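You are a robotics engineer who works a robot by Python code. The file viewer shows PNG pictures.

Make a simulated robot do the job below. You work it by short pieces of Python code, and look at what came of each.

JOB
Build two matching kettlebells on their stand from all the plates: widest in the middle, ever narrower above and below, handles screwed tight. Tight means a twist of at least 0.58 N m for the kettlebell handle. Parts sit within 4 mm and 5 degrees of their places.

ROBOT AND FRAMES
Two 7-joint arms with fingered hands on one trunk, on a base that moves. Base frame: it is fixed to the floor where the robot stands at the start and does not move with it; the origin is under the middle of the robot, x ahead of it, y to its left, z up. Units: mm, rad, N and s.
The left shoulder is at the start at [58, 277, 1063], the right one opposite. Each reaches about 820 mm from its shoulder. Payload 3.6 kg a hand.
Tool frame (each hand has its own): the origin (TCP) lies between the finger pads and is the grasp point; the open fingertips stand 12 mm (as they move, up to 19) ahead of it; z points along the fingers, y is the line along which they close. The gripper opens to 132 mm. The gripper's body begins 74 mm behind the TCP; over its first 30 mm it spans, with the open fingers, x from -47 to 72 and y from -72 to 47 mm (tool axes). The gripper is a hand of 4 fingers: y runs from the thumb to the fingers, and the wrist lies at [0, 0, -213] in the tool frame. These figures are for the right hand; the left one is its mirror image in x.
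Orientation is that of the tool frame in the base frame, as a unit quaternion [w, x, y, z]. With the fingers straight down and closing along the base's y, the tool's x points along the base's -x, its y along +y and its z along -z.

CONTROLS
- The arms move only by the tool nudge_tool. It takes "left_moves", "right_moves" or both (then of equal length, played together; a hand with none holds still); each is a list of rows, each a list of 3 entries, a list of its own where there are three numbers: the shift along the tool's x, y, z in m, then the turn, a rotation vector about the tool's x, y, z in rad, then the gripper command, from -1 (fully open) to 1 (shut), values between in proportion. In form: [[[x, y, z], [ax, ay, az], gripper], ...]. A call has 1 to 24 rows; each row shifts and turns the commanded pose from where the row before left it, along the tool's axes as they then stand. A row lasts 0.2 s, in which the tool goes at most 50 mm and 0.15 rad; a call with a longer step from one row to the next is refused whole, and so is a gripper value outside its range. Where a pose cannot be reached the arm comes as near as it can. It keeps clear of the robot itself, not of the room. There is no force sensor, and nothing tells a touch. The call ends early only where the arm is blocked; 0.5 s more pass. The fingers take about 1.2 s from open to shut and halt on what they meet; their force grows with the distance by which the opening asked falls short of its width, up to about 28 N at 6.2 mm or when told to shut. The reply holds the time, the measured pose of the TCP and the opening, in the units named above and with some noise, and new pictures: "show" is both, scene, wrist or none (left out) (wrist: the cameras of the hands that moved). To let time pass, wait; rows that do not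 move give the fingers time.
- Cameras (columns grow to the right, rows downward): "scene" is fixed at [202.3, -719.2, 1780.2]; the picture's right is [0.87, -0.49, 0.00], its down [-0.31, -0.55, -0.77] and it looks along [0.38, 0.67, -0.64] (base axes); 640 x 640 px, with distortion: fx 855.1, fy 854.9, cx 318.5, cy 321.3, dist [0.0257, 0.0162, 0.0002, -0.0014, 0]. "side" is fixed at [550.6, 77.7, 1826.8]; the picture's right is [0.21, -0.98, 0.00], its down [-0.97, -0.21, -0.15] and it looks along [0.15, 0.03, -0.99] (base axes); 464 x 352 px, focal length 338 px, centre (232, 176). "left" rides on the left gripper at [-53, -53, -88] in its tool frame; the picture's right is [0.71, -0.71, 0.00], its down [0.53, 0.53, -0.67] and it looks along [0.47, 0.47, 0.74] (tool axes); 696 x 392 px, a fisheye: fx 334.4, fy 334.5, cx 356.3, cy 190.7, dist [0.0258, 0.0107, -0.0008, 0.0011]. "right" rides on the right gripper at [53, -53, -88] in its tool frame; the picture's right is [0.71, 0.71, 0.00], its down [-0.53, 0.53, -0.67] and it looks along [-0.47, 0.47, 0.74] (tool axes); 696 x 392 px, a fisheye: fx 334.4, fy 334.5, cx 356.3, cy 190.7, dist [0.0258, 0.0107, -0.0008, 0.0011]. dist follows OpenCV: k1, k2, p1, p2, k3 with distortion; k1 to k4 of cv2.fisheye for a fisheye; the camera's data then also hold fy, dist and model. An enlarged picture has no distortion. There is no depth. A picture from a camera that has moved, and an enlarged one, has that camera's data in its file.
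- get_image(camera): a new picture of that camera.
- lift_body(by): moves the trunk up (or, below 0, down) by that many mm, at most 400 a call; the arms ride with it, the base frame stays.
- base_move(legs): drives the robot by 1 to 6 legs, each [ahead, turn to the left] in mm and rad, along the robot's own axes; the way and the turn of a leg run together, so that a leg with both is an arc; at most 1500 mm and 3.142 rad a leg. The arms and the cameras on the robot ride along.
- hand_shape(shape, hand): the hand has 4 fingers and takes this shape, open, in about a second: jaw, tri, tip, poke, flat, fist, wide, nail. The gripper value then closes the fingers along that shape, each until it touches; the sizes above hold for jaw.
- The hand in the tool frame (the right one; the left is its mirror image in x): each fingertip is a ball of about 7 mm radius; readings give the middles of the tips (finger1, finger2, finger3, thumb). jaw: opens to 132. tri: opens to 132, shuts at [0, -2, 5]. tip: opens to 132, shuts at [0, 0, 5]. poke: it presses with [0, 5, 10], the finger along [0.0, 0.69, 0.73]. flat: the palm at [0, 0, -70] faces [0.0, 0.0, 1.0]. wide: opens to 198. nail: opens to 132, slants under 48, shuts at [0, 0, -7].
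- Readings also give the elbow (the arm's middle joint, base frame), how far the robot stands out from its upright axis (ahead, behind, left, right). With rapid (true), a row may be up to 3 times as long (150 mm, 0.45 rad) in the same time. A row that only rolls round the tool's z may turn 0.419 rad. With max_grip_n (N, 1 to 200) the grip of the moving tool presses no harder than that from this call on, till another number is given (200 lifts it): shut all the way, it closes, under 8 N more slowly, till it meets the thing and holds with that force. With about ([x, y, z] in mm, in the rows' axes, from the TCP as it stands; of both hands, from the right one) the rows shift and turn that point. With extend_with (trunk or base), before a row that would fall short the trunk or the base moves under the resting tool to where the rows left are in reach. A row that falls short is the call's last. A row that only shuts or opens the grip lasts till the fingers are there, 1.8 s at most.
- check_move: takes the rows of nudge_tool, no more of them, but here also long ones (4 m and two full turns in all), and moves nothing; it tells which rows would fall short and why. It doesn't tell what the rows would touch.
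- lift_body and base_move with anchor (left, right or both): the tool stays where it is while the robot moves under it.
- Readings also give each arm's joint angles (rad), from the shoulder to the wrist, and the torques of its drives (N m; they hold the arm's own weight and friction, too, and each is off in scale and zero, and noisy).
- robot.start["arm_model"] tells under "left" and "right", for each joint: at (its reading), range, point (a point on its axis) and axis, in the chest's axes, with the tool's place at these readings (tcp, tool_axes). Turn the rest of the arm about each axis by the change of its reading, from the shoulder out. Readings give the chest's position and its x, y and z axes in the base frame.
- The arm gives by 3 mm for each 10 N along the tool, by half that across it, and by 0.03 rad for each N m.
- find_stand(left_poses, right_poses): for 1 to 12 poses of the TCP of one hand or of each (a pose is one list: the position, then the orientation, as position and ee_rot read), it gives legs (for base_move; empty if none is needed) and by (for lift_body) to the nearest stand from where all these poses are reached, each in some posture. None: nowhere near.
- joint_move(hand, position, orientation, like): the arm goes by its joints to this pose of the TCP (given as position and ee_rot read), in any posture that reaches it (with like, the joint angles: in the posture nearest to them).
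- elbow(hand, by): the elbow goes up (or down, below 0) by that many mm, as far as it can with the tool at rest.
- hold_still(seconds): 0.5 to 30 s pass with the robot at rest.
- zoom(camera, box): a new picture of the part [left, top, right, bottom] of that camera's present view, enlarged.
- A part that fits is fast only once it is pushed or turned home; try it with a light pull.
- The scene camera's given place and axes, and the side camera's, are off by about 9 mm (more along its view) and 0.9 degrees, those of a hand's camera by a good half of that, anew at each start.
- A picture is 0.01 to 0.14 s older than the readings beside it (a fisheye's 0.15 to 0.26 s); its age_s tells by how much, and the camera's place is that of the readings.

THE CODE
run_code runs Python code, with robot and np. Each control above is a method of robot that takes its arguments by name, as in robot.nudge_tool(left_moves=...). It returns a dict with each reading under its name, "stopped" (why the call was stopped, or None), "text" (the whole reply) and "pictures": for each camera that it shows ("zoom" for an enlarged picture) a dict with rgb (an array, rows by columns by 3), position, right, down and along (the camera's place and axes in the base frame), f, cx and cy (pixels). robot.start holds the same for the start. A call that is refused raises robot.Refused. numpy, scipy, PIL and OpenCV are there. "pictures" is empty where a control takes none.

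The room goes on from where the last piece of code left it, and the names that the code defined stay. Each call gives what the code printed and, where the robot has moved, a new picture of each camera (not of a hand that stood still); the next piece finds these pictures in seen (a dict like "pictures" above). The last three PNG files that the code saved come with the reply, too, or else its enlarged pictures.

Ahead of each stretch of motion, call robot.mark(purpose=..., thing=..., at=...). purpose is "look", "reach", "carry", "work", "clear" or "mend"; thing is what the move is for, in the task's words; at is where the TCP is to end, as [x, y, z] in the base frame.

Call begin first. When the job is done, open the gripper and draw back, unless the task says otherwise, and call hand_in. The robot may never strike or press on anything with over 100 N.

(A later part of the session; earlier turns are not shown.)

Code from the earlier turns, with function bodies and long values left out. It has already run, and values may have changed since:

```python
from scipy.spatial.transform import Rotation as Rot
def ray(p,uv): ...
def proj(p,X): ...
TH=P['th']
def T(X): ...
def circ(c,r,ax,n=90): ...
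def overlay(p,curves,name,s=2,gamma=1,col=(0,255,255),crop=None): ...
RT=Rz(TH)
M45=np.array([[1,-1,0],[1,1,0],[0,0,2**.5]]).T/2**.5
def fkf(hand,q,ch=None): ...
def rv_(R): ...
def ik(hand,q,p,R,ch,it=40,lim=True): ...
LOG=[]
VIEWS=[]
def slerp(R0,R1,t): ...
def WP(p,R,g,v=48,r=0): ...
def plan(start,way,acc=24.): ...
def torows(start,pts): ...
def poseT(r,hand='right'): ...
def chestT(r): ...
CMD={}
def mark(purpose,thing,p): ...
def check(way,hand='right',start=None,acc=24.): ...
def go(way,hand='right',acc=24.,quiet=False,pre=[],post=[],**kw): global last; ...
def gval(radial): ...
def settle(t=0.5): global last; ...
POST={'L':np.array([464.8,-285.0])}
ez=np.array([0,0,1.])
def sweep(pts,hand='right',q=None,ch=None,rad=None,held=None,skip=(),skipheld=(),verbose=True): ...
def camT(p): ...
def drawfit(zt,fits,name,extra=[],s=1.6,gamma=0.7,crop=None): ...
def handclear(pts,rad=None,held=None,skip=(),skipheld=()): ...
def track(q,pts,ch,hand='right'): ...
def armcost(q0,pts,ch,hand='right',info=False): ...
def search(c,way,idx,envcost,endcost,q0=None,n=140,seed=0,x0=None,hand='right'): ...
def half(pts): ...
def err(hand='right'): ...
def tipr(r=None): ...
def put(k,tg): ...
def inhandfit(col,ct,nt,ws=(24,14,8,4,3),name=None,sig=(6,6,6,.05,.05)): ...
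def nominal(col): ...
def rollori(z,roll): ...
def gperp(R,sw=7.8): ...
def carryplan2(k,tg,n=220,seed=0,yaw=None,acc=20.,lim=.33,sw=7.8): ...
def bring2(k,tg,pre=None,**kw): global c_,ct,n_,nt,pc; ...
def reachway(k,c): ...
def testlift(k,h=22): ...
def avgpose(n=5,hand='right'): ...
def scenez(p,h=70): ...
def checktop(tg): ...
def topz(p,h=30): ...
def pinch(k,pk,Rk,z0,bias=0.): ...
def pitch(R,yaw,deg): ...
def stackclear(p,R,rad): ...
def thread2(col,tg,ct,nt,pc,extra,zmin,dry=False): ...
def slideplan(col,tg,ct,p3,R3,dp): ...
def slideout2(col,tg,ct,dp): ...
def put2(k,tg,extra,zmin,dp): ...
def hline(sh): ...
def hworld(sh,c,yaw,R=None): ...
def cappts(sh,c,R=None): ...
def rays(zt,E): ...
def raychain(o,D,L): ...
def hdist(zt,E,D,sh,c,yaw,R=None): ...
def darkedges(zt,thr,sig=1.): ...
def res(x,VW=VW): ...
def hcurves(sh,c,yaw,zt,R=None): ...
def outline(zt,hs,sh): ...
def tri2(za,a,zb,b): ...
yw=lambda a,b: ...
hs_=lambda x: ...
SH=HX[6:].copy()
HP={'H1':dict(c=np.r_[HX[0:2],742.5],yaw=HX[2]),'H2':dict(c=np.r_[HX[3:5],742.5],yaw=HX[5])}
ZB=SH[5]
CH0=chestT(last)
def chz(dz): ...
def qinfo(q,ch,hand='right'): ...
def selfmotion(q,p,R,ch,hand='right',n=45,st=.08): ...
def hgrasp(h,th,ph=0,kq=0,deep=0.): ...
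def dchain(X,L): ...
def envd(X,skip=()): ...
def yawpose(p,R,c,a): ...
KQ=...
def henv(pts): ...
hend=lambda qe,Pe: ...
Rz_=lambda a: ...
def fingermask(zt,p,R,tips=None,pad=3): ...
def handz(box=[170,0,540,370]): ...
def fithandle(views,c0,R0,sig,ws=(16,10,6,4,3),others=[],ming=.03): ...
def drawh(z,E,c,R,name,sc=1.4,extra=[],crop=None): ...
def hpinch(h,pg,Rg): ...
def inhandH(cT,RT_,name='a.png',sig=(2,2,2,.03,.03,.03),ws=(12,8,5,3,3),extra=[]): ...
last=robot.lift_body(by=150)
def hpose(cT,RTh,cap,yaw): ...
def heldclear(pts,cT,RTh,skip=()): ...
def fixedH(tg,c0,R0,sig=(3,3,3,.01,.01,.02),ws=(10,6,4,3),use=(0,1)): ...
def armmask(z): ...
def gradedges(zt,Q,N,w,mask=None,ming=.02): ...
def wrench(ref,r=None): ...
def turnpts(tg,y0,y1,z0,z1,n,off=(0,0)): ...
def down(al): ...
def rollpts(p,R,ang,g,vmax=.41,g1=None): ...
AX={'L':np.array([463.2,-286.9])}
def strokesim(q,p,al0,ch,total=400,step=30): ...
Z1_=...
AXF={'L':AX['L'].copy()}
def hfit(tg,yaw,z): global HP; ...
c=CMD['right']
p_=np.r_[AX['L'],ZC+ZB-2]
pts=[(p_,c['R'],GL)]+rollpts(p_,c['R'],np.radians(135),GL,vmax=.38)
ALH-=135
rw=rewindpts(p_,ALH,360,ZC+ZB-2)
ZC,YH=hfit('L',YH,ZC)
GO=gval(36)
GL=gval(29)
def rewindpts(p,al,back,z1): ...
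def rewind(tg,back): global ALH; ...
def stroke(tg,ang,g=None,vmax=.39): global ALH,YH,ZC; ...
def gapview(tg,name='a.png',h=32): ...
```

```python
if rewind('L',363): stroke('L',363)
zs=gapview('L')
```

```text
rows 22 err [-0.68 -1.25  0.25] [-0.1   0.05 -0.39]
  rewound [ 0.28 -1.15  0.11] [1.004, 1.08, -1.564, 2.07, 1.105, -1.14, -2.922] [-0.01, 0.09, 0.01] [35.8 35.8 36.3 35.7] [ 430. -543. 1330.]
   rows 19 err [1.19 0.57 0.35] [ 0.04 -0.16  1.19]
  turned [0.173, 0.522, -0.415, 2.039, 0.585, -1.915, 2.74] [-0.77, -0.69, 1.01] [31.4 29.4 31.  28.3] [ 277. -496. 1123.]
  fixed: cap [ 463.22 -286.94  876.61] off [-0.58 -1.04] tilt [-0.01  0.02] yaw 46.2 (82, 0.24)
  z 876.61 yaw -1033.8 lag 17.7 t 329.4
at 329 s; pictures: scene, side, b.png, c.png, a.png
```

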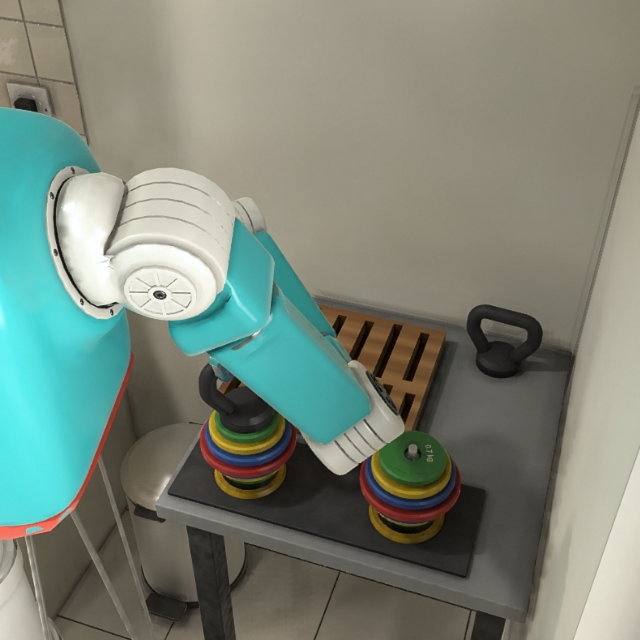

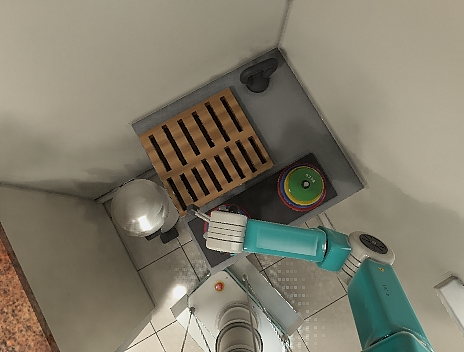

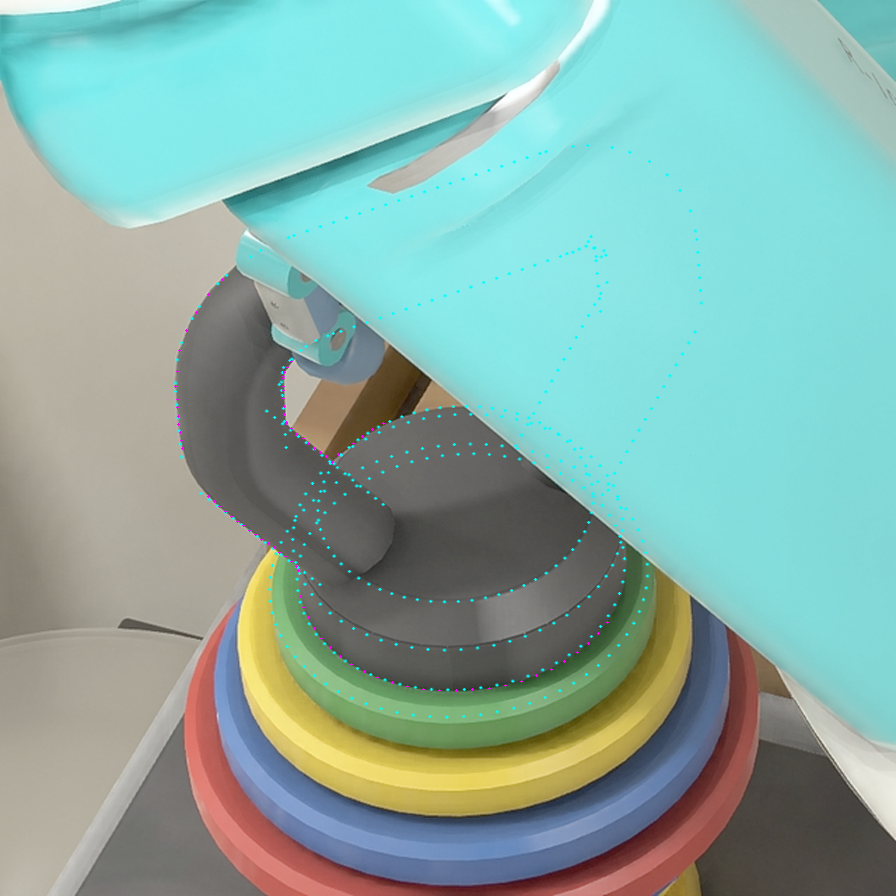

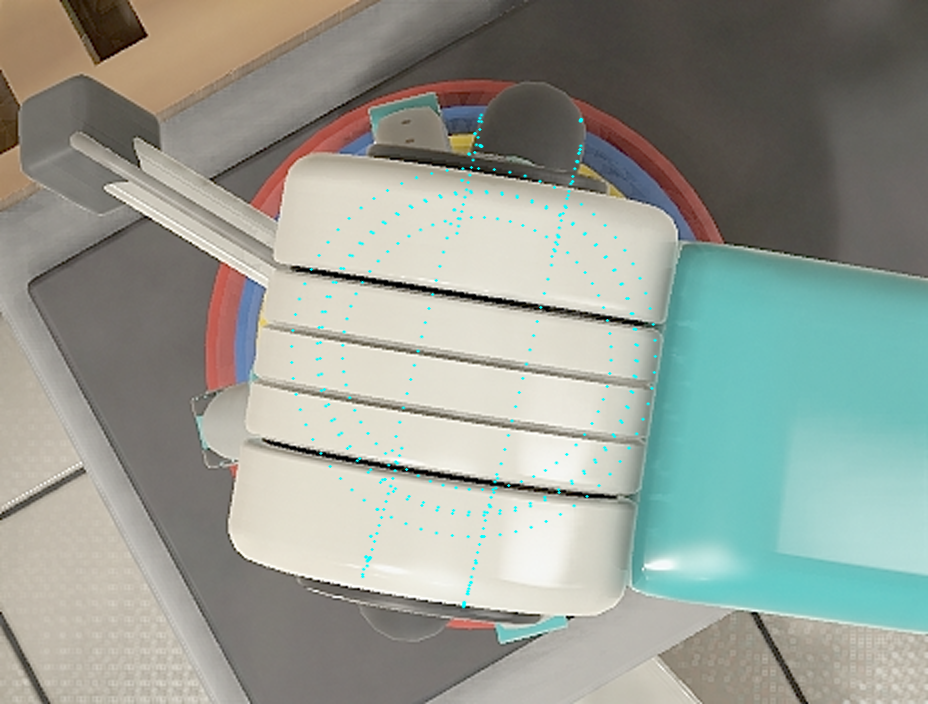

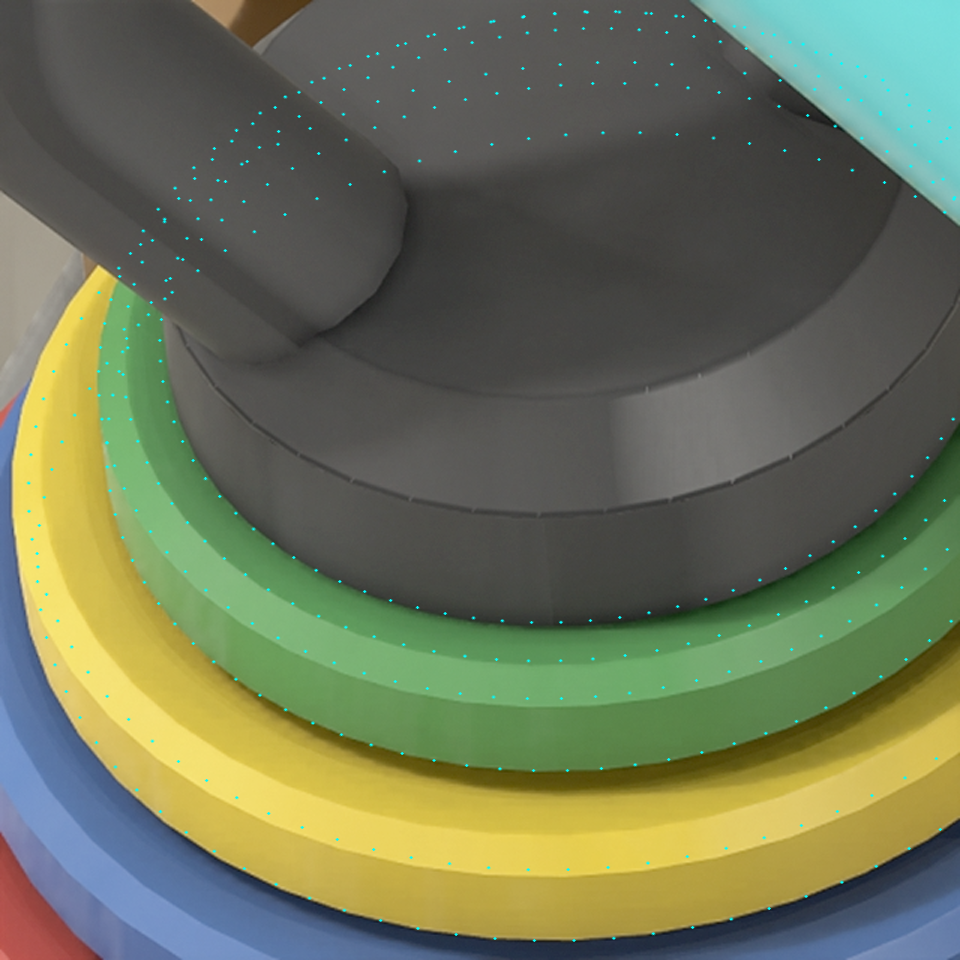

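```python
print(last['right_joint torques'],last['right_joint angles'])
HP['H1']=dict(c=np.r_[AX['L'],875.5],yaw=np.radians(YH));YL=YH
AX['R']=np.array(POST['R'])+[.3,0];AXF['R']=np.array(POST['R'])+[.5,0];ch=chestT(last);pR=np.r_[AX['R'],879+ZB-2]
q,ok,_=ik('right',[-.18,.67,.25,1.91,.72,-1.8,-.57],pR,down(180),ch,lim=False,it=100);print(ok,q)
for lift in(0,30):
    pts=[(pR+[0,0,lift],down(180+a),0) for a in np.arange(0,200,10.)];Qa=track(q,pts,ch)[0];pts=[(pR+[0,0,lift],down(180-a),0) for a in np.arange(10,300,10.)];Qb=track(q,pts,ch)[0]
    for a,qq in list(zip(180+np.arange(0,200,10),Qa))[::-1][1::3]+list(zip(180-np.arange(10,300,10),Qb))[2::3]:
        mg,edge,tor,el=qinfo(qq,ch);print(lift,'al',a,qq.round(2),mg.min().round(2),int(mg.argmin())+1,round(edge),round(tor),el.round())
```

```text
[5.86, 4.2, 5.12, 3.34, -0.77, -0.69, 1.01] [0.173, 0.522, -0.415, 2.039, 0.585, -1.915, 2.74]
True [-0.19  0.67  0.25  1.92  0.72 -1.81 -0.57]
0 al 360 [-0.2   1.26 -0.22  1.92  1.13 -1.3  -3.33] -0.33 7 -726 200 [ 222. -665. 1286.]
0 al 330 [-0.22  1.19 -0.15  1.91  1.09 -1.37 -2.85] 0.15 7 -723 196 [ 214. -660. 1267.]
0 al 300 [-0.23  1.11 -0.07  1.91  1.04 -1.45 -2.37] 0.56 6 -717 190 [ 205. -651. 1246.]
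0 al 270 [-0.24  1.01  0.    1.91  0.98 -1.53 -1.9 ] 0.47 6 -707 183 [ 196. -640. 1223.]
0 al 240 [-0.23  0.91  0.08  1.91  0.91 -1.63 -1.44] 0.38 6 -692 173 [ 189. -624. 1199.]
0 al 210 [-0.22  0.79  0.16  1.91  0.83 -1.72 -0.99] 0.29 6 -671 162 [ 184. -603. 1174.]
0 al 180 [-0.19  0.67  0.25  1.92  0.72 -1.81 -0.57] 0.2 6 -645 148 [ 182. -577. 1149.]
0 al 150 [-0.15  0.55  0.34  1.92  0.61 -1.9  -0.16] 0.11 6 -613 132 [ 184. -547. 1127.]
0 al 120 [-0.11  0.43  0.44  1.92  0.47 -1.97  0.23] 0.04 6 -577 115 [ 189. -513. 1109.]
0 al 90 [-0.05  0.31  0.54  1.92  0.32 -2.03  0.61] -0.02 6 -540 97 [ 199. -478. 1095.]
0 al 60 [ 0.03  0.19  0.65  1.93  0.16 -2.06  0.97] -0.06 6 -504 80 [ 213. -442. 1086.]
0 al 30 [ 0.11  0.09  0.77  1.93 -0.01 -2.07  1.33] -0.07 6 -471 63 [ 230. -407. 1084.]
0 al 0 [ 0.2  -0.    0.89  1.94 -0.17 -2.06  1.7 ] -0.05 6 -440 48 [ 250. -374. 1087.]
0 al -30 [ 0.31 -0.07  1.03  1.94 -0.31 -2.03  2.07] -0.02 6 -413 34 [ 271. -345. 1094.]
0 al -60 [ 0.42 -0.13  1.16  1.95 -0.44 -1.98  2.46] 0.03 6 -388 20 [ 292. -320. 1106.]
0 al -90 [ 0.53 -0.17  1.3   1.95 -0.55 -1.92  2.87] 0.08 6 -368 15 [ 314. -299. 1121.]
30 al 360 [-0.24  1.28 -0.11  1.97  1.17 -1.37 -3.33] -0.33 7 -730 202 [ 218. -669. 1295.]
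30 al 330 [-0.25  1.21 -0.05  1.97  1.13 -1.44 -2.84] 0.16 7 -727 198 [ 210. -664. 1275.]
30 al 300 [-0.25  1.12  0.01  1.97  1.08 -1.52 -2.36] 0.48 6 -721 192 [ 203. -655. 1254.]
30 al 270 [-0.24  1.03  0.08  1.97  1.03 -1.61 -1.88] 0.4 6 -711 185 [ 197. -644. 1231.]
30 al 240 [-0.23  0.93  0.14  1.97  0.96 -1.7  -1.42] 0.3 6 -697 176 [ 192. -628. 1206.]
30 al 210 [-0.21  0.82  0.22  1.97  0.87 -1.8  -0.97] 0.21 6 -677 165 [ 189. -608. 1180.]
30 al 180 [-0.18  0.7   0.29  1.98  0.77 -1.89 -0.54] 0.11 6 -651 152 [ 188. -583. 1155.]
30 al 150 [-0.14  0.58  0.37  1.98  0.65 -1.98 -0.13] 0.02 6 -620 136 [ 191. -554. 1132.]
30 al 120 [-0.08  0.46  0.46  1.98  0.51 -2.06  0.27] -0.06 6 -585 120 [ 198. -521. 1113.]
30 al 90 [-0.02  0.34  0.55  1.99  0.35 -2.12  0.64] -0.12 6 -549 103 [ 209. -486. 1099.]
30 al 60 [ 0.05  0.23  0.65  1.99  0.18 -2.16  0.99] -0.16 6 -513 85 [ 223. -450. 1090.]
30 al 30 [ 0.13  0.12  0.76  1.99  0.   -2.18  1.34] -0.17 6 -479 69 [ 240. -415. 1087.]
30 al 0 [ 0.23  0.04  0.88  2.   -0.17 -2.17  1.7 ] -0.16 6 -448 54 [ 260. -382. 1089.]
30 al -30 [ 0.33 -0.04  1.01  2.   -0.33 -2.13  2.06] -0.12 6 -420 40 [ 280. -352. 1097.]
30 al -60 [ 0.44 -0.1   1.14  2.01 -0.47 -2.08  2.44] -0.07 6 -394 27 [ 302. -326. 1109.]
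30 al -90 [ 0.55 -0.14  1.27  2.01 -0.59 -2.02  2.85] -0.01 6 -372 20 [ 323. -304. 1124.]
at 329 s; pictures: none, as the robot has not moved
```

```python
rows_=[]
for h,c,r in LOG[12:]:
    if 'stands out' not in r: continue
    q=np.array(r['right_joint angles']);ch=chestT(r);tcp,Rt,P_,A_=fkf('right',q,ch);x,y,th=r['robot x, y, heading'];o=T(np.array([x,y,0.]));d=RT.T@np.array([np.sin(th),-np.cos(th),0])
    el=(T(r['right_elbow'])-o)@d;a=A_[3]@d;others=max((P_[5]-o)@d+55,(tcp-o)@d+70)
    if el+60>others+15: rows_.append((abs(a),r['stands out'][3]-el,52*np.sqrt(1-a*a)+45*abs(a),(P_[3]-o)@d-el,q[3]))
rows_=np.array(sorted(rows_));print(rows_[::2].round(2))
zs=robot.get_image(camera='side')['pictures']['side']
```

```text
[[ 0.06 59.52 54.44 -3.06  1.78]
 [ 0.15 64.06 58.   -1.66  2.08]
 [ 0.24 67.35 61.41 -0.98  2.07]
 [ 0.29 69.3  62.86 -0.21  2.06]
 [ 0.37 74.1  64.84 -1.62  1.95]
 [ 0.41 71.08 65.82 -0.82  1.37]
 [ 0.44 76.29 66.45  0.98  1.73]
 [ 0.49 76.38 67.31  1.03  1.32]
 [ 0.51 76.41 67.61  0.35  1.91]
 [ 0.52 71.37 67.83 -1.12  1.01]
 [ 0.52 74.77 67.87  0.89  0.94]
 [ 0.53 75.33 67.91  2.99  1.72]
 [ 0.54 74.74 68.01 -0.13  1.7 ]
 [ 0.64 74.49 68.75 -2.    1.65]
 [ 0.64 74.45 68.75 -1.89  1.64]
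 [ 0.64 76.93 68.76  0.02  2.03]
 [ 0.64 75.35 68.76  0.42  1.63]
 [ 0.65 76.48 68.77  1.9   1.67]
 [ 0.65 74.56 68.77 -2.06  1.8 ]
 [ 0.67 76.19 68.74 -0.77  2.05]
 [ 0.69 76.29 68.69 -0.74  1.92]
 [ 0.69 77.79 68.67  0.96  1.38]
 [ 0.7  74.33 68.63 -1.49  1.04]
 [ 0.7  77.03 68.62  1.45  1.95]
 [ 0.71 76.98 68.57  2.17  1.73]
 [ 0.72 71.77 68.46  1.57  2.05]
 [ 0.74 67.82 68.22 -1.54  1.64]
 [ 0.76 73.66 68.   -1.08  1.7 ]
 [ 0.77 71.79 67.9  -1.21  1.89]
 [ 0.77 69.09 67.75 -2.13  2.04]]
at 329 s; pictures: none, as the robot has not moved
```

```python
CHU=chestT(last);hd=np.array([np.cos(0.966-TH),np.sin(0.966-TH),0])
def chb_(back,dz): return (CHU[0]-hd*back+[0,0,dz-150],CHU[1])
for back,dz in((100,150),(130,150),(160,150),(130,60),(160,60),(160,0)):
    ch=chb_(back,dz);q,ok,_=ik('right',[.2,.67,.0,1.5,.72,-1.6,-.57],pR,down(180),ch,lim=False,it=100);sm=selfmotion(q,pR+[0,0,0],down(180),ch)
    I=[(qq,)+qinfo(qq,ch) for qq in sm];ok_=[i for i in I if i[1][:6].min()>0]
    print(back,dz,'j4',q[3].round(2),'worst edge',round(min(i[2] for i in I)),'n ok',len(ok_),'low elbow',ok_[0][4].round(),ok_[0][0].round(2))
# floor behind the robot in earlier hand pictures
cen=T(np.array(list(last['robot x, y, heading'][:2])+[0.]));lf=np.array([-hd[1],hd[0],0])
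def footprint(b,z=0):
    C=[cen-hd*b+hd*x+lf*y+[0,0,z] for x,y in((253,235),(253,-235),(-253,-235),(-253,235),(253,235))];return np.vstack([np.linspace(a,b_,25) for a,b_ in zip(C,C[1:])])
best=[]
for i,(r,pic) in enumerate(VIEWS):
    pc_=camT(pic);P=np.array([cen-hd*400-lf*200,cen-hd*400,cen-hd*300-lf*235]);d=(P-pc_['position'])@pc_['along']
    if (d>0).all():
        uv=proj(pc_,P);ins=((uv[:,0]>20)&(uv[:,0]<676)&(uv[:,1]>5)&(uv[:,1]<370)).sum()
        if ins>=2: best.append(i)
print(best,len(VIEWS))
raw=robot.get_image(camera='right')['pictures']['right'];rl=robot.get_image(camera='left')['pictures']['left']
overlay(camT(raw),[footprint(0),footprint(150)],'a.png',1.6,.8,col=(255,0,255));overlay(camT(rl),[footprint(0),footprint(150)],'b.png',1.6,1.5,col=(255,0,255))
if best: overlay(camT(VIEWS[best[0]][1]),[footprint(0),footprint(150)],'c.png',1.6,1,col=(255,0,255))
```

```text
100 150 j4 1.6 worst edge -714 n ok 91 low elbow [ 341. -280. 1261.] [ 1.2  -0.06  1.97  1.63 -1.11 -1.39 -2.  ]
130 150 j4 1.48 worst edge -705 n ok 91 low elbow [ 323. -295. 1276.] [ 1.25 -0.01  2.01  1.51 -1.18 -1.33 -1.92]
160 150 j4 1.35 worst edge -694 n ok 91 low elbow [ 304. -313. 1291.] [ 1.29  0.04  2.06  1.37 -1.27 -1.27 -1.83]
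130 60 j4 1.64 worst edge -721 n ok 61 low elbow [ 325. -281. 1205.] [ 1.3  -0.04  1.8   1.67 -1.22 -1.58 -1.95]
160 60 j4 1.51 worst edge -712 n ok 66 low elbow [ 305. -294. 1224.] [ 1.35  0.    1.86  1.54 -1.29 -1.51 -1.87]
160 0 j4 1.57 worst edge -718 n ok 55 low elbow [ 309. -291. 1179.] [ 1.39  0.01  1.73  1.6  -1.32 -1.66 -1.88]
[113, 114, 115, 117, 118, 119, 120, 121] 122
at 329 s; pictures: a.png, b.png, c.png
```

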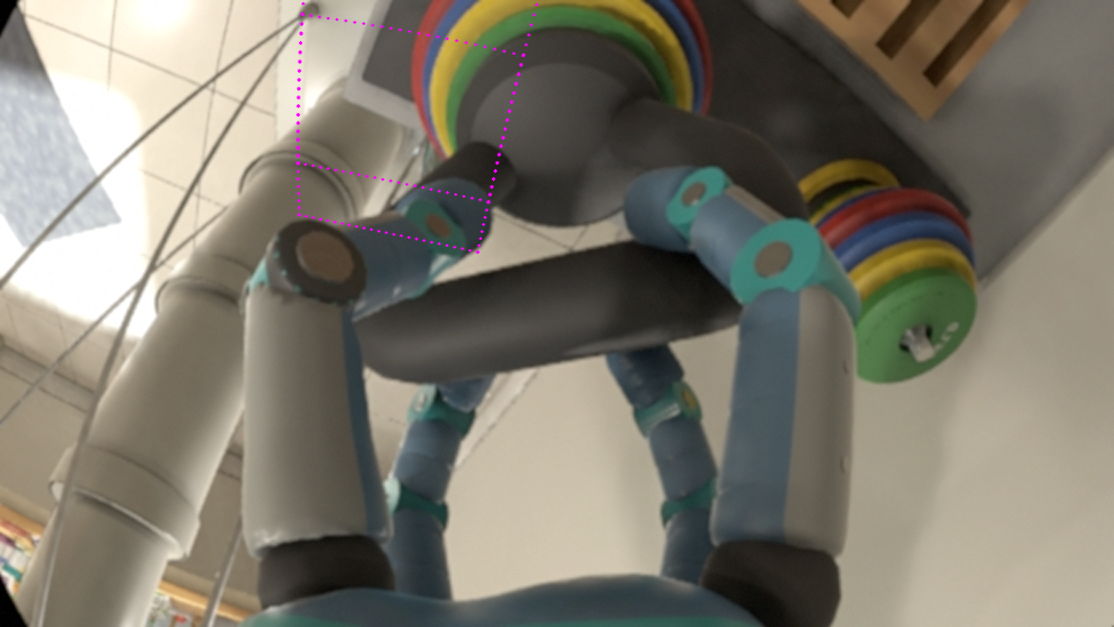

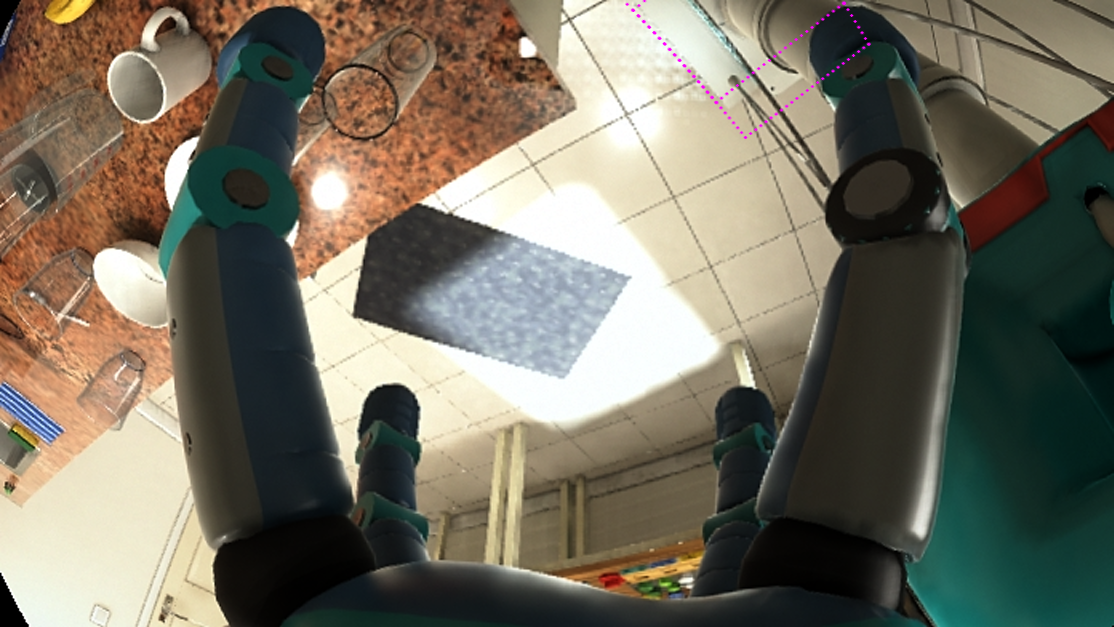

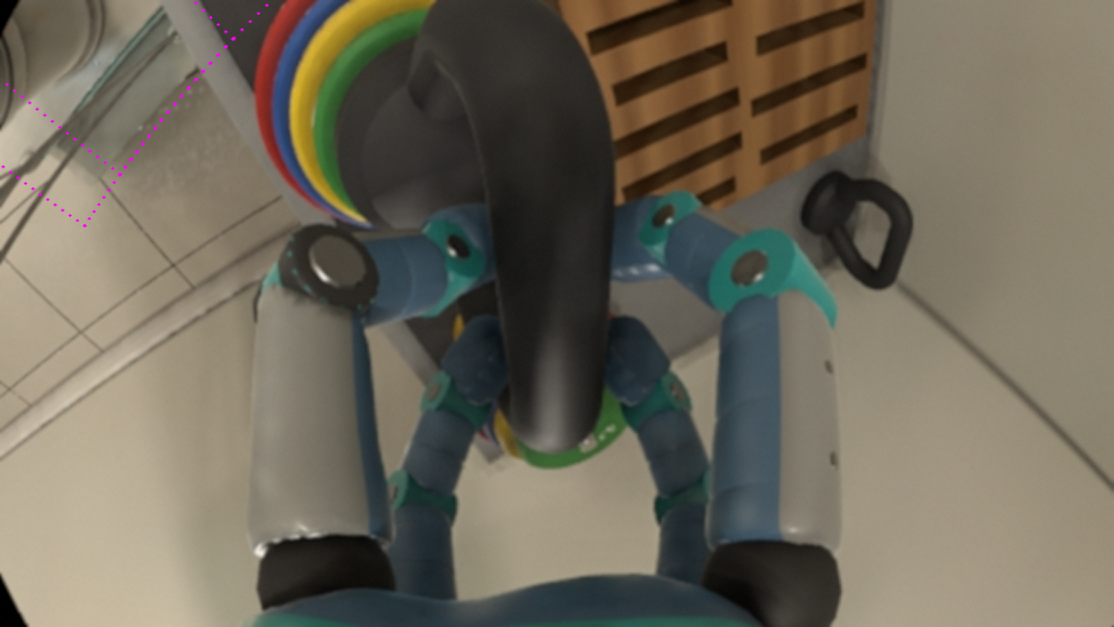

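```python
cl=camT(rl);d0=ray(cl,np.array([407,50])/1.6);b0=cl['position']+d0*(918-cl['position'][2])/d0[2];d1=ray(cl,np.array([361,101])/1.6);t=((b0-cl['position'])[:2]@d1[:2])/(d1[:2]@d1[:2]);print('glass base',b0,'rim',cl['position']+d1*t)
PLft=fkf('left',np.array(last['left_joint angles']),CHU);print('left tcp',PLft[0],'elbow',PLft[2][3],'wrist',PLft[2][5])
DROP=272;chL=(CH0[0]+[0,0,150-DROP]+[0,0,0],CH0[1]);c=CMD['right'];q_=np.array(last['right_joint angles'])
TH2=52;pg,Rg=hgrasp('H2',TH2,0,KQ,deep=2.);zg=Rg[:,2];print('dist',np.linalg.norm(pg-213*zg-fkf('right',q_,chL)[2][1]))
pre=pg-zg*58;preU=pre+[0,0,DROP];p_=c['p'].copy();ALn=ALH+16
first=[(p_,down(ALH+8),gval(33)),(p_+[0,0,2],down(ALn),gval(38))];st=WP(*first[-1])
way=[WP(p_+[0,0,42],down(ALn),gval(38),v=24,r=12),WP((p_+preU)/2+[0,0,10],slerp(down(ALn),Rg,.55),gval(39),r=90),WP(preU,Rg,gval(40),v=44)]
def henv2(pts):
    b=handclear(half(pts)[4:]);return sum(max(0,(25 if k=='wall' else 12)-v) for k,v in b.items())
W2,x,bc=search(st,way,[1],henv2,lambda qe,Pe:25*max(0,qe[5]+0.25),q0=track(q_,first,CHU)[0][-1],n=120);pts=first+plan(st,W2);inf=armcost(q_,pts,CHU,info=True);print(len(pts),inf);sweep(pts[1:])
print(robot.check_move(right_moves=torows(c,pts))['text'].split('\n')[0])
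qq=ik('right',inf['qend'],pre,Rg,chL)[0];ptsg=[(pre,Rg,gval(40))]+plan(WP(pre,Rg,gval(40)),[WP(pg,Rg,gval(36),v=19)]);print(armcost(qq,ptsg,chL,info=True));_=sweep(ptsg,q=qq,ch=chL)
```

```text
glass base [404.36 357.71 918.  ] rim [ 403.01  357.5  1060.74]
left tcp [ 371.84  190.51 1356.78] elbow [ 244.87  415.17 1438.05] wrist [ 372.41  191.14 1569.64]
dist 569.6906633969492
15 {'margin': array([1.33, 0.95, 2.1 , 0.38, 2.03, 0.02, 0.35]), 'edge': -684, 'torso': 120, 'arm': 146, 'dqmax': np.float64(0.16), 'qend': array([ 0.39,  1.13, -0.19,  1.28,  0.84, -0.78,  1.17]), 'elbow': array([ 340., -611., 1277.])}
  sweep bad 0 elbow edge v -684 end elbow [ 341. -611. 1277.] jmargin 0.02 6 hand-H1:7@0 arm-wall:79@12 hand-postL:88@0 hand-wall:88@13 hand-stackL:97@0 hand-back:97@13
every row is in reach
{'margin': array([1.55, 1.4 , 2.28, 0.88, 1.96, 1.23, 1.84]), 'edge': -677, 'torso': 169, 'arm': 59, 'dqmax': np.float64(0.11), 'qend': array([ 0.6 ,  1.  , -0.28,  0.91,  0.9 , -0.66,  0.94]), 'elbow': array([ 386., -567.,  998.])}
  sweep bad 0 elbow edge v -677 end elbow [ 387. -567.  998.] jmargin 0.87 4 hand-H2:7@4 hand-back:54@4 arm-postR:58@4 arm-stackR:66@4 hand-table:75@4 hand-rack:78@4
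at 329 s; pictures: scene, side
```

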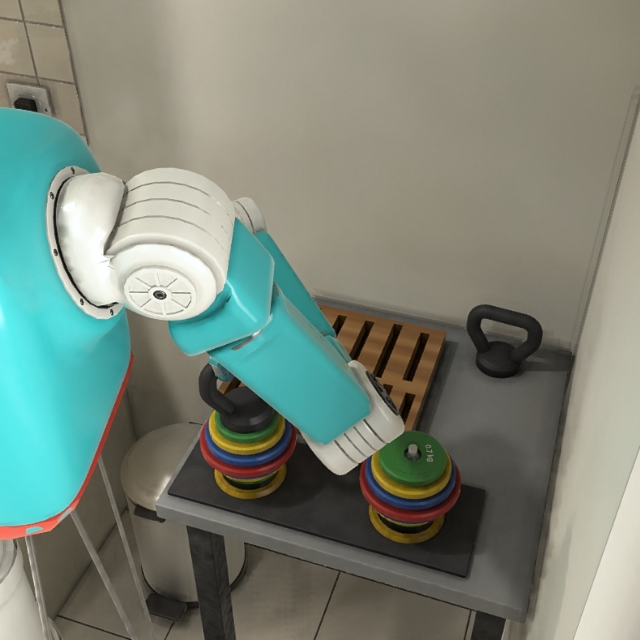

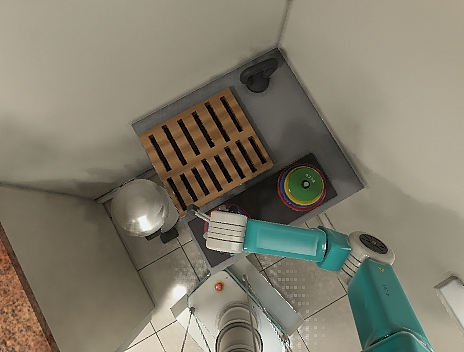

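```python
DROP=256;HP['H2']['c'][:2]+=[1.2,-1.2];pg,Rg=hgrasp('H2',TH2,0,KQ,deep=2.);zg=Rg[:,2];pre=pg-zg*58;W2[-1]['p']=pre+[0,0,DROP];W2[-1]['R']=Rg
pts=first+plan(st,W2);mark('clear','kettlebell handle',W2[0]['p']);
mark('reach','kettlebell handle',pg);r=go([],pre=pts,quiet=True);e=err();print(e,last['right_joint angles'],T(last['right_elbow']))
c1,R1=fixedH('L',np.r_[AXF['L'],876.5],Rz_(YL),sig=(2,2,3,.02,.02,.1))
if r['stopped'] is None and np.linalg.norm(e)<6:
    cb=dict(CMD['right']);last=robot.lift_body(by=-DROP);p_a,R_a=poseT(last);CMD['right']['p']=0.5*(cb['p']-[0,0,DROP])+0.5*p_a;print(last['stopped'],p_a-pre,np.degrees(rv_(R_a@Rg.T)),chestT(last),last['right_joint angles'],last['clock'])
    settle();zt,p,R=handz();c2,R2,V,inf=fithandle([(zt,fingermask(zt,p,R),1)],HP['H2']['c'],Rz_(np.degrees(HP['H2']['yaw'])),[4,4,2,.003,.003,.03]);print(c2-HP['H2']['c'],np.degrees(rv_(R2)),inf,'cam',p-CMD['right']['p'],err());drawh(zt,V[0][1],c2,R2,'a.png')
```

```text
rows 15 err [1.7  1.08 1.51] [-0.16 -0.14 -0.26]
[2.12 0.81 1.66] [0.415, 1.164, -0.316, 1.25, 0.853, -0.696, 1.236] [ 340.01 -613.11 1287.4 ]
  fixed: cap [ 463.61 -286.91  875.9 ] off [-0.19 -1.01] tilt [ 0.15 -0.07] yaw 45.4 (351, 0.21)
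None [-1.21 -1.02  2.51] [-0.19 -0.14 -0.46] (array([  82.46, -104.6 , 1133.4 ]), array([[ 0.97, -0.24,  0.03],
       [ 0.24,  0.97,  0.01],
       [-0.03,  0.  ,  1.  ]])) [0.36, 0.998, 0.019, 1.29, 0.744, -0.848, 1.045] 336.6
[ 2.34 -0.93 -1.16] [ 0.03  0.01 -5.03] (166, 0.11) cam [-0.13 -2.25  1.82] [-0.19 -1.54  1.56]
at 337 s; pictures: scene, right, left, side, b.png, c.png, a.png
```

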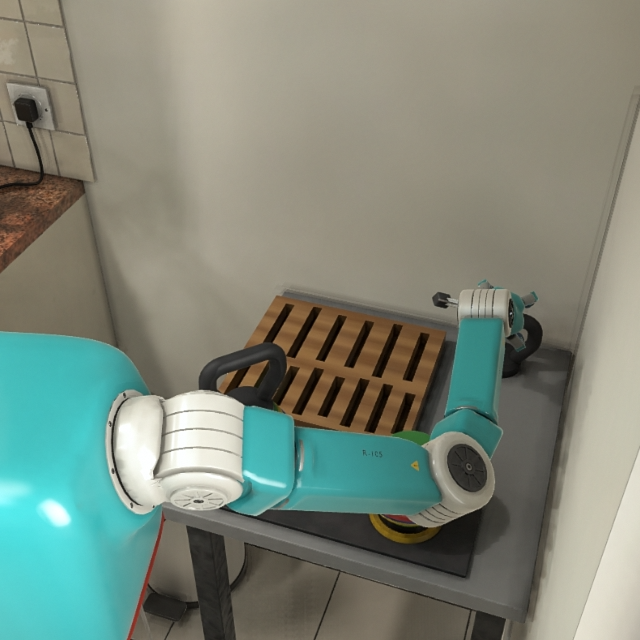

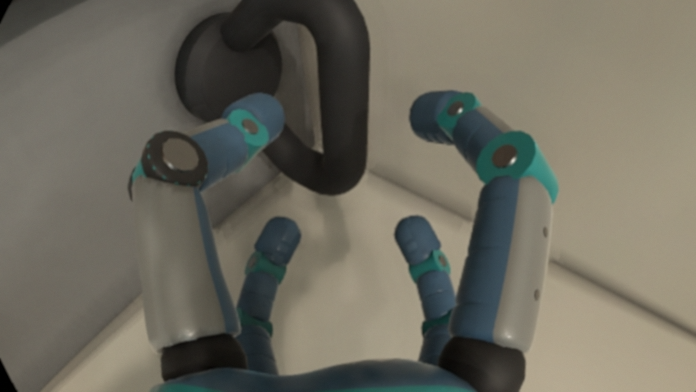

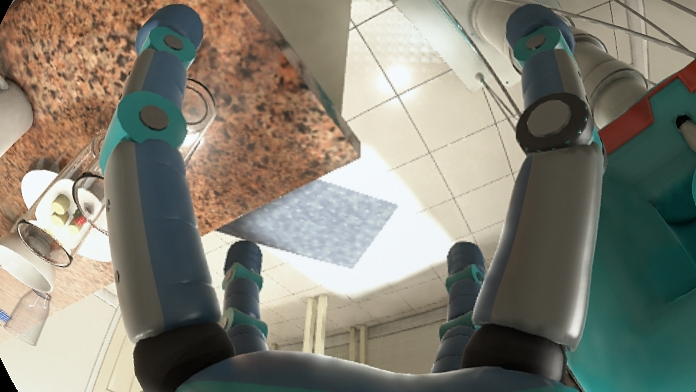

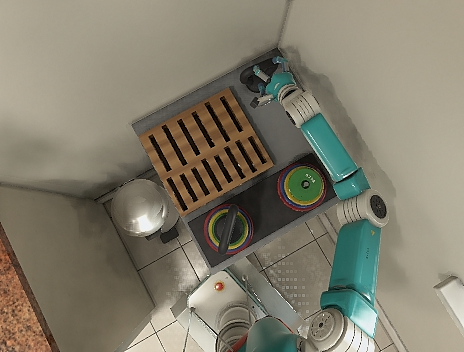

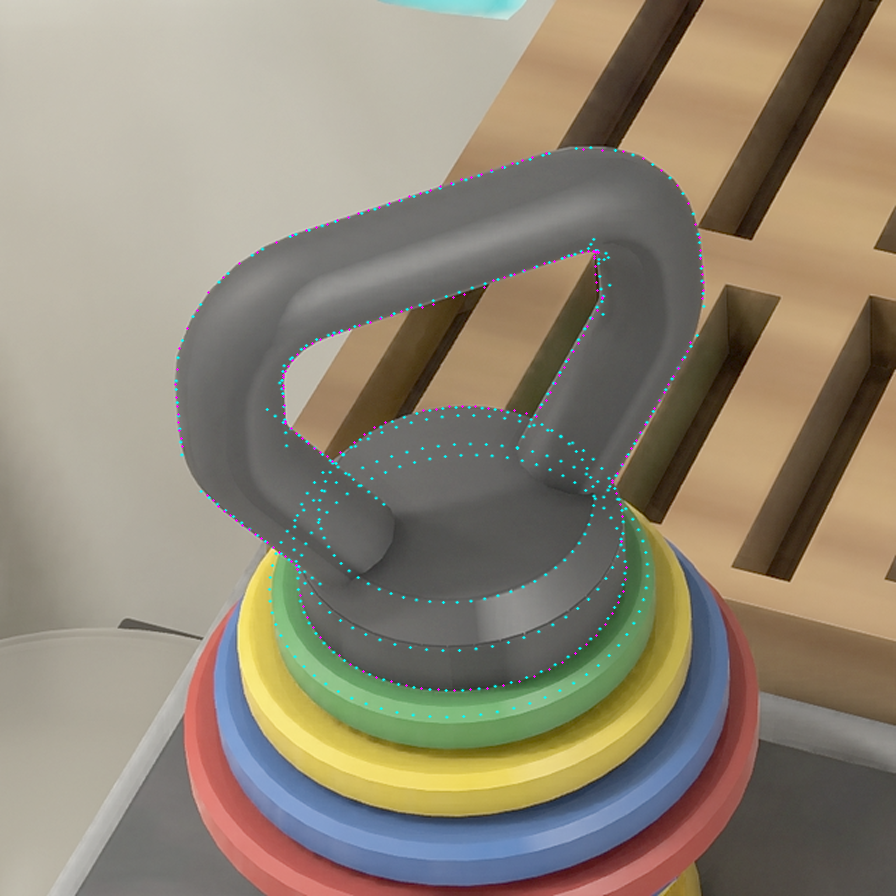

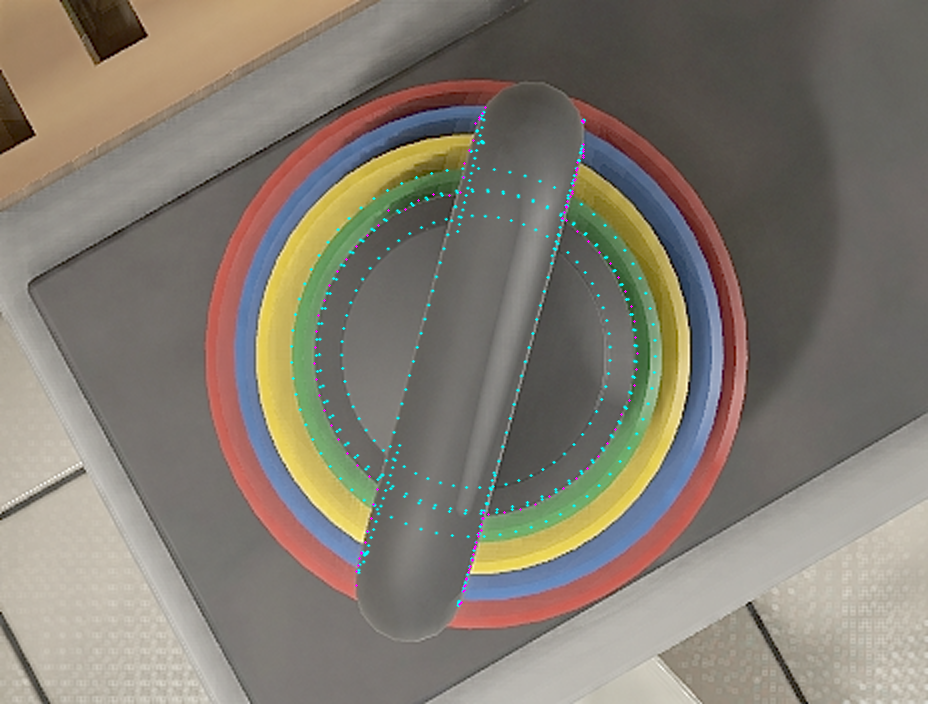

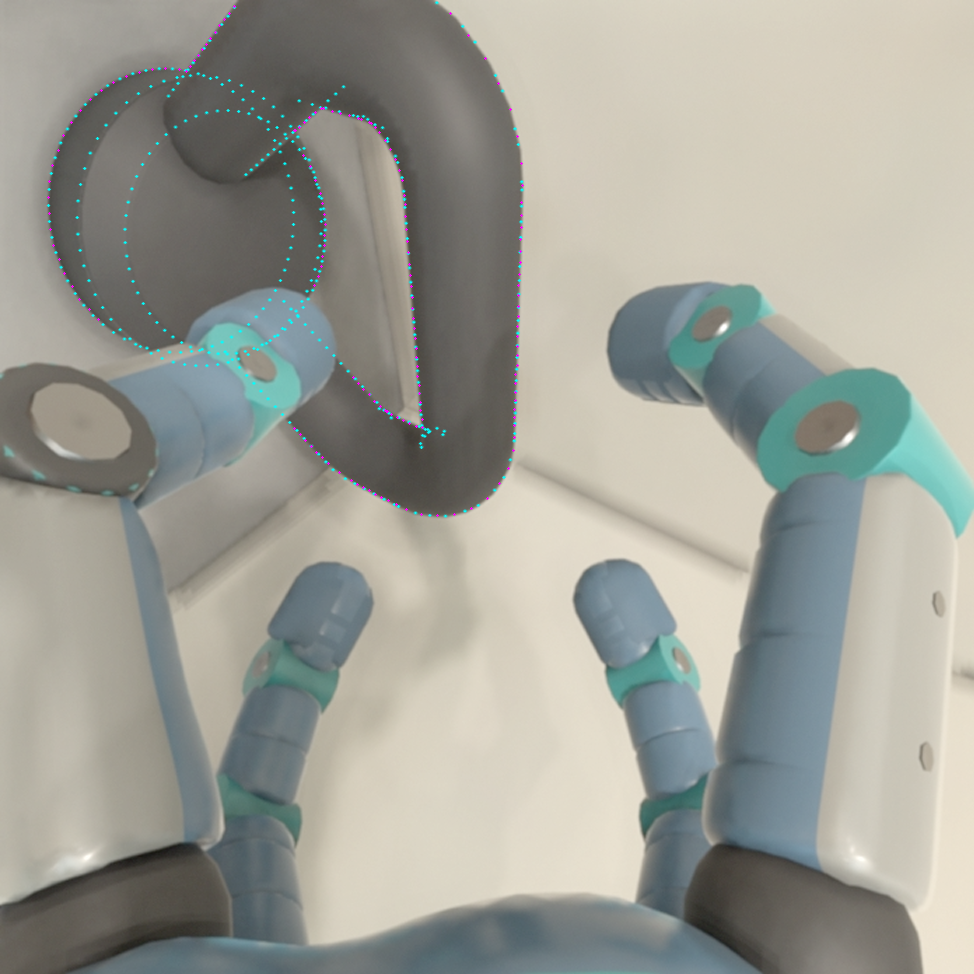

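```python
HP['H2']['c']+=[1.8,-.6,-.6];pg,Rg=hgrasp('H2',TH2,0,KQ,deep=2.);ptsg=check([WP(pg,Rg,gval(36),v=19)]);q_,bad,ev,b=sweep(ptsg);print(q_)
if not bad and min(v[0] for k_,v in b if k_[0]=='arm')>30:
    print(hpinch('H2',pg,Rg),last['right_fingertips'],last['right_joint torques'],err());TQ0=np.array(last['right_joint torques'])
    zt,p,R=handz();c1,R1,V,inf=fithandle([(zt,fingermask(zt,p,R),1)],HP['H2']['c'],Rz_(np.degrees(HP['H2']['yaw'])),[4,4,3,.02,.02,.03]);print(c1-HP['H2']['c'],np.degrees(rv_(R1)),inf,'bar in hand',M45.T@R.T@(c1+R1@[0,0,ZB]-p));drawh(zt,V[0][1],c1,R1,'a.png');cT0,RT0=R.T@(c1-p),R.T@R1;print(M45.T@cT0)
```

```text
4 rows: every row is in reach
  sweep bad 0 elbow edge v -653 end elbow [ 392. -550.  993.] jmargin 0.84 4 hand-H2:7@3 hand-back:51@3 arm-postR:51@3 arm-stackR:62@3 hand-table:74@3 hand-rack:79@3
[ 0.59  0.9  -0.08  0.88  0.81 -0.68  0.81]
   rows 4 err [-1.1  -2.19 -0.18] [ 0.05 -0.14 -0.16]
   at bar err [-1.09 -2.71 -0.32]
   rows 2 err [-0.28 -0.64 -5.18] [-0.02 -0.   -0.29]
   t 340.8 [5.4 5.4 6.2 7. ] 22.4 [-2.8, -3.5, -1.6, -0.2]
True [[5.3, 0.8, -2.8], [-0.2, 5.4, -3.5], [-6.2, -0.4, -1.6], [-0.1, -7.0, -0.2]] [16.8, 16.62, 6.93, 6.77, 0.0, 2.14, -0.04] [ 0.33 -0.25 -3.88]
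[-4.7   0.57  2.7 ] [ 0.31  0.43 -5.86] (19, 0.19) bar in hand [ 0.34  2.45 -9.3 ]
[  0.96 -82.56  55.37]
at 341 s; pictures: scene, right, side, a.png
```

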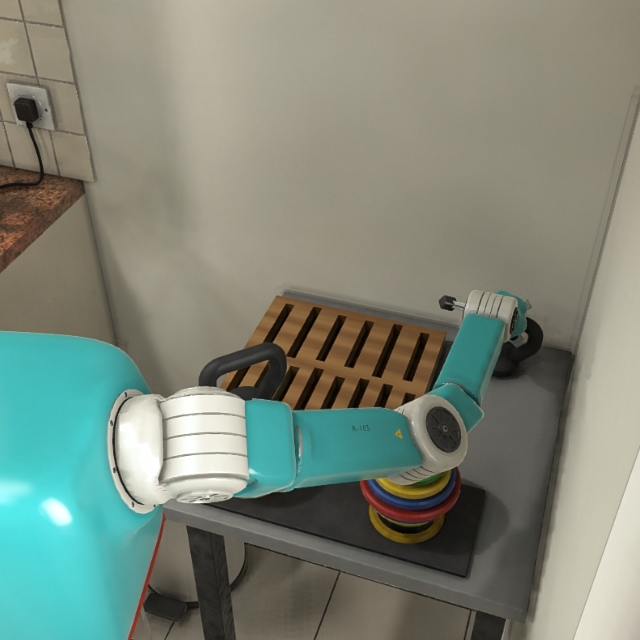

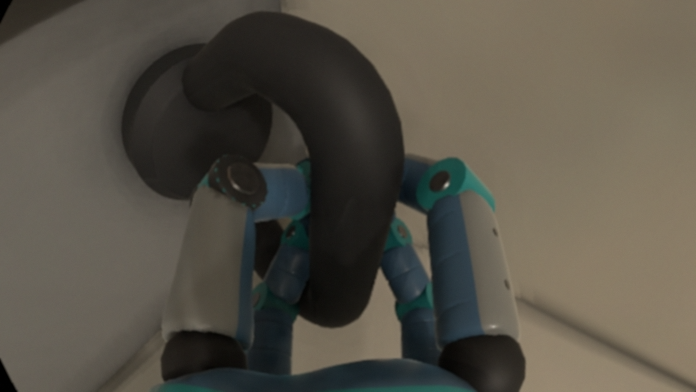

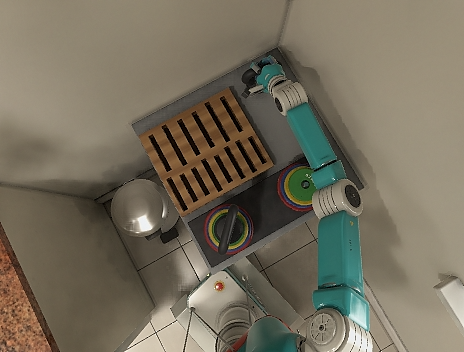

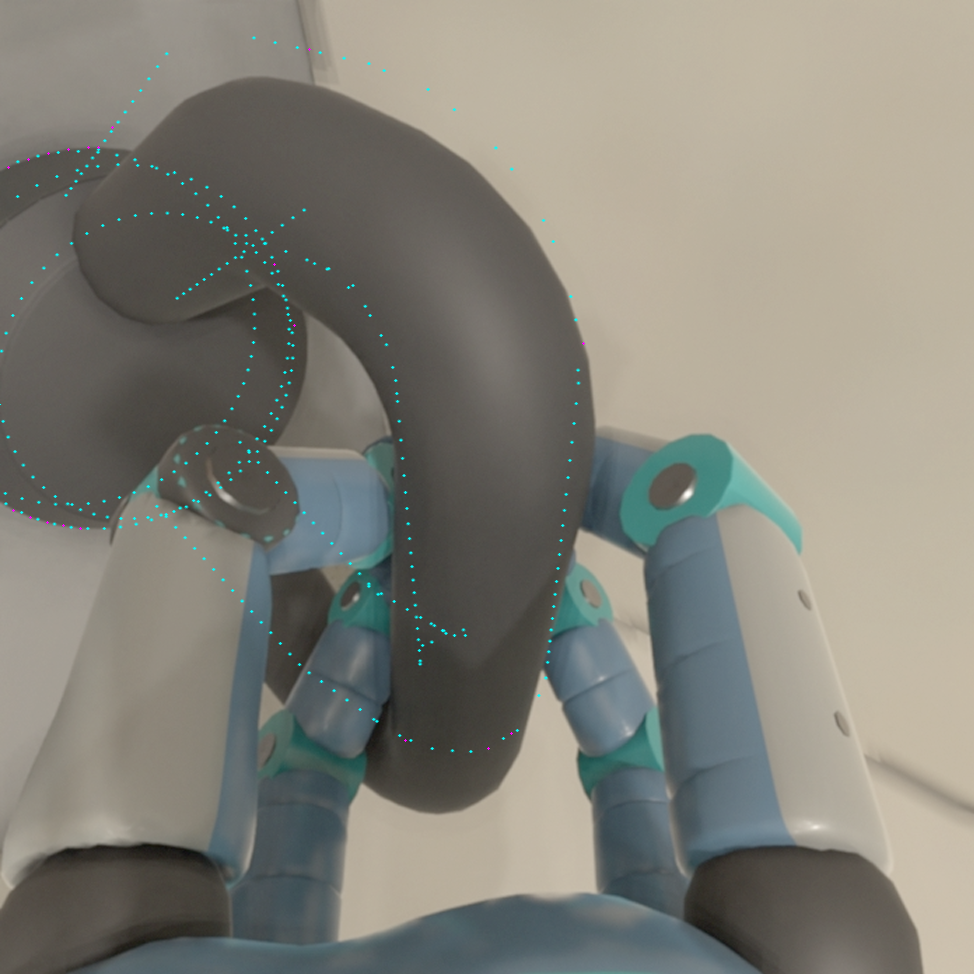

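```python
zt,p,R=handz([90,0,480,390]);m=fingermask(zt,p,R,tips=[9,9,9,9],pad=4);best=None
for zb in(-16,-20,-24):
  for th in(-12,-6,0,6):
    R0=Rz_(np.degrees(HP['H2']['yaw']))@Rot.from_euler('y',th,degrees=True).as_matrix();c0=p+R[:,2]*zb-R0@[0,0,ZB]
    c1,R1,V,inf=fithandle([(zt,m,1)],c0,R0,[6,6,6,.08,.15,.08],ws=(24,14,8,5,3),ming=.05)
    if best is None or inf[0]>best[3][0]: best=(c1,R1,V,inf)
c1,R1,V,inf=best;print(c1,c1-HP['H2']['c'],np.degrees(rv_(R1)),inf,'bar in hand',M45.T@R.T@(c1+R1@[0,0,ZB]-p),'lowest',cappts(SH,c1,R1)[:,2].min());drawh(zt,V[0][1],c1,R1,'a.png')
zs=scenez(np.array([835,-606,800.]),55);drawh(zs,[],c1,R1,'b.png');zt2=topz(np.array([835,-606,810.]),30);drawh(zt2,[],c1,R1,'c.png',2)
print(last['right_joint torques'],LOG[-2][2]['right_joint torques'],wrench(np.array(LOG[-2][2]['right_joint torques'])))
```

```text
[ 839.04 -605.35  749.93] [-4.26  2.85  8.03] [ 4.25 -4.95 -8.79] (72, 0.07) bar in hand [ -4.88   0.21 -19.78] lowest 745.4161677197754
[16.8, 16.62, 6.93, 6.77, 0.0, 2.14, -0.04] [11.04, 11.14, 3.46, 3.37, -0.09, 0.44, 0.06] [-3.91 -1.05 12.57  0.3  -0.09  0.55]
at 341 s; pictures: a.png, b.png, c.png
```

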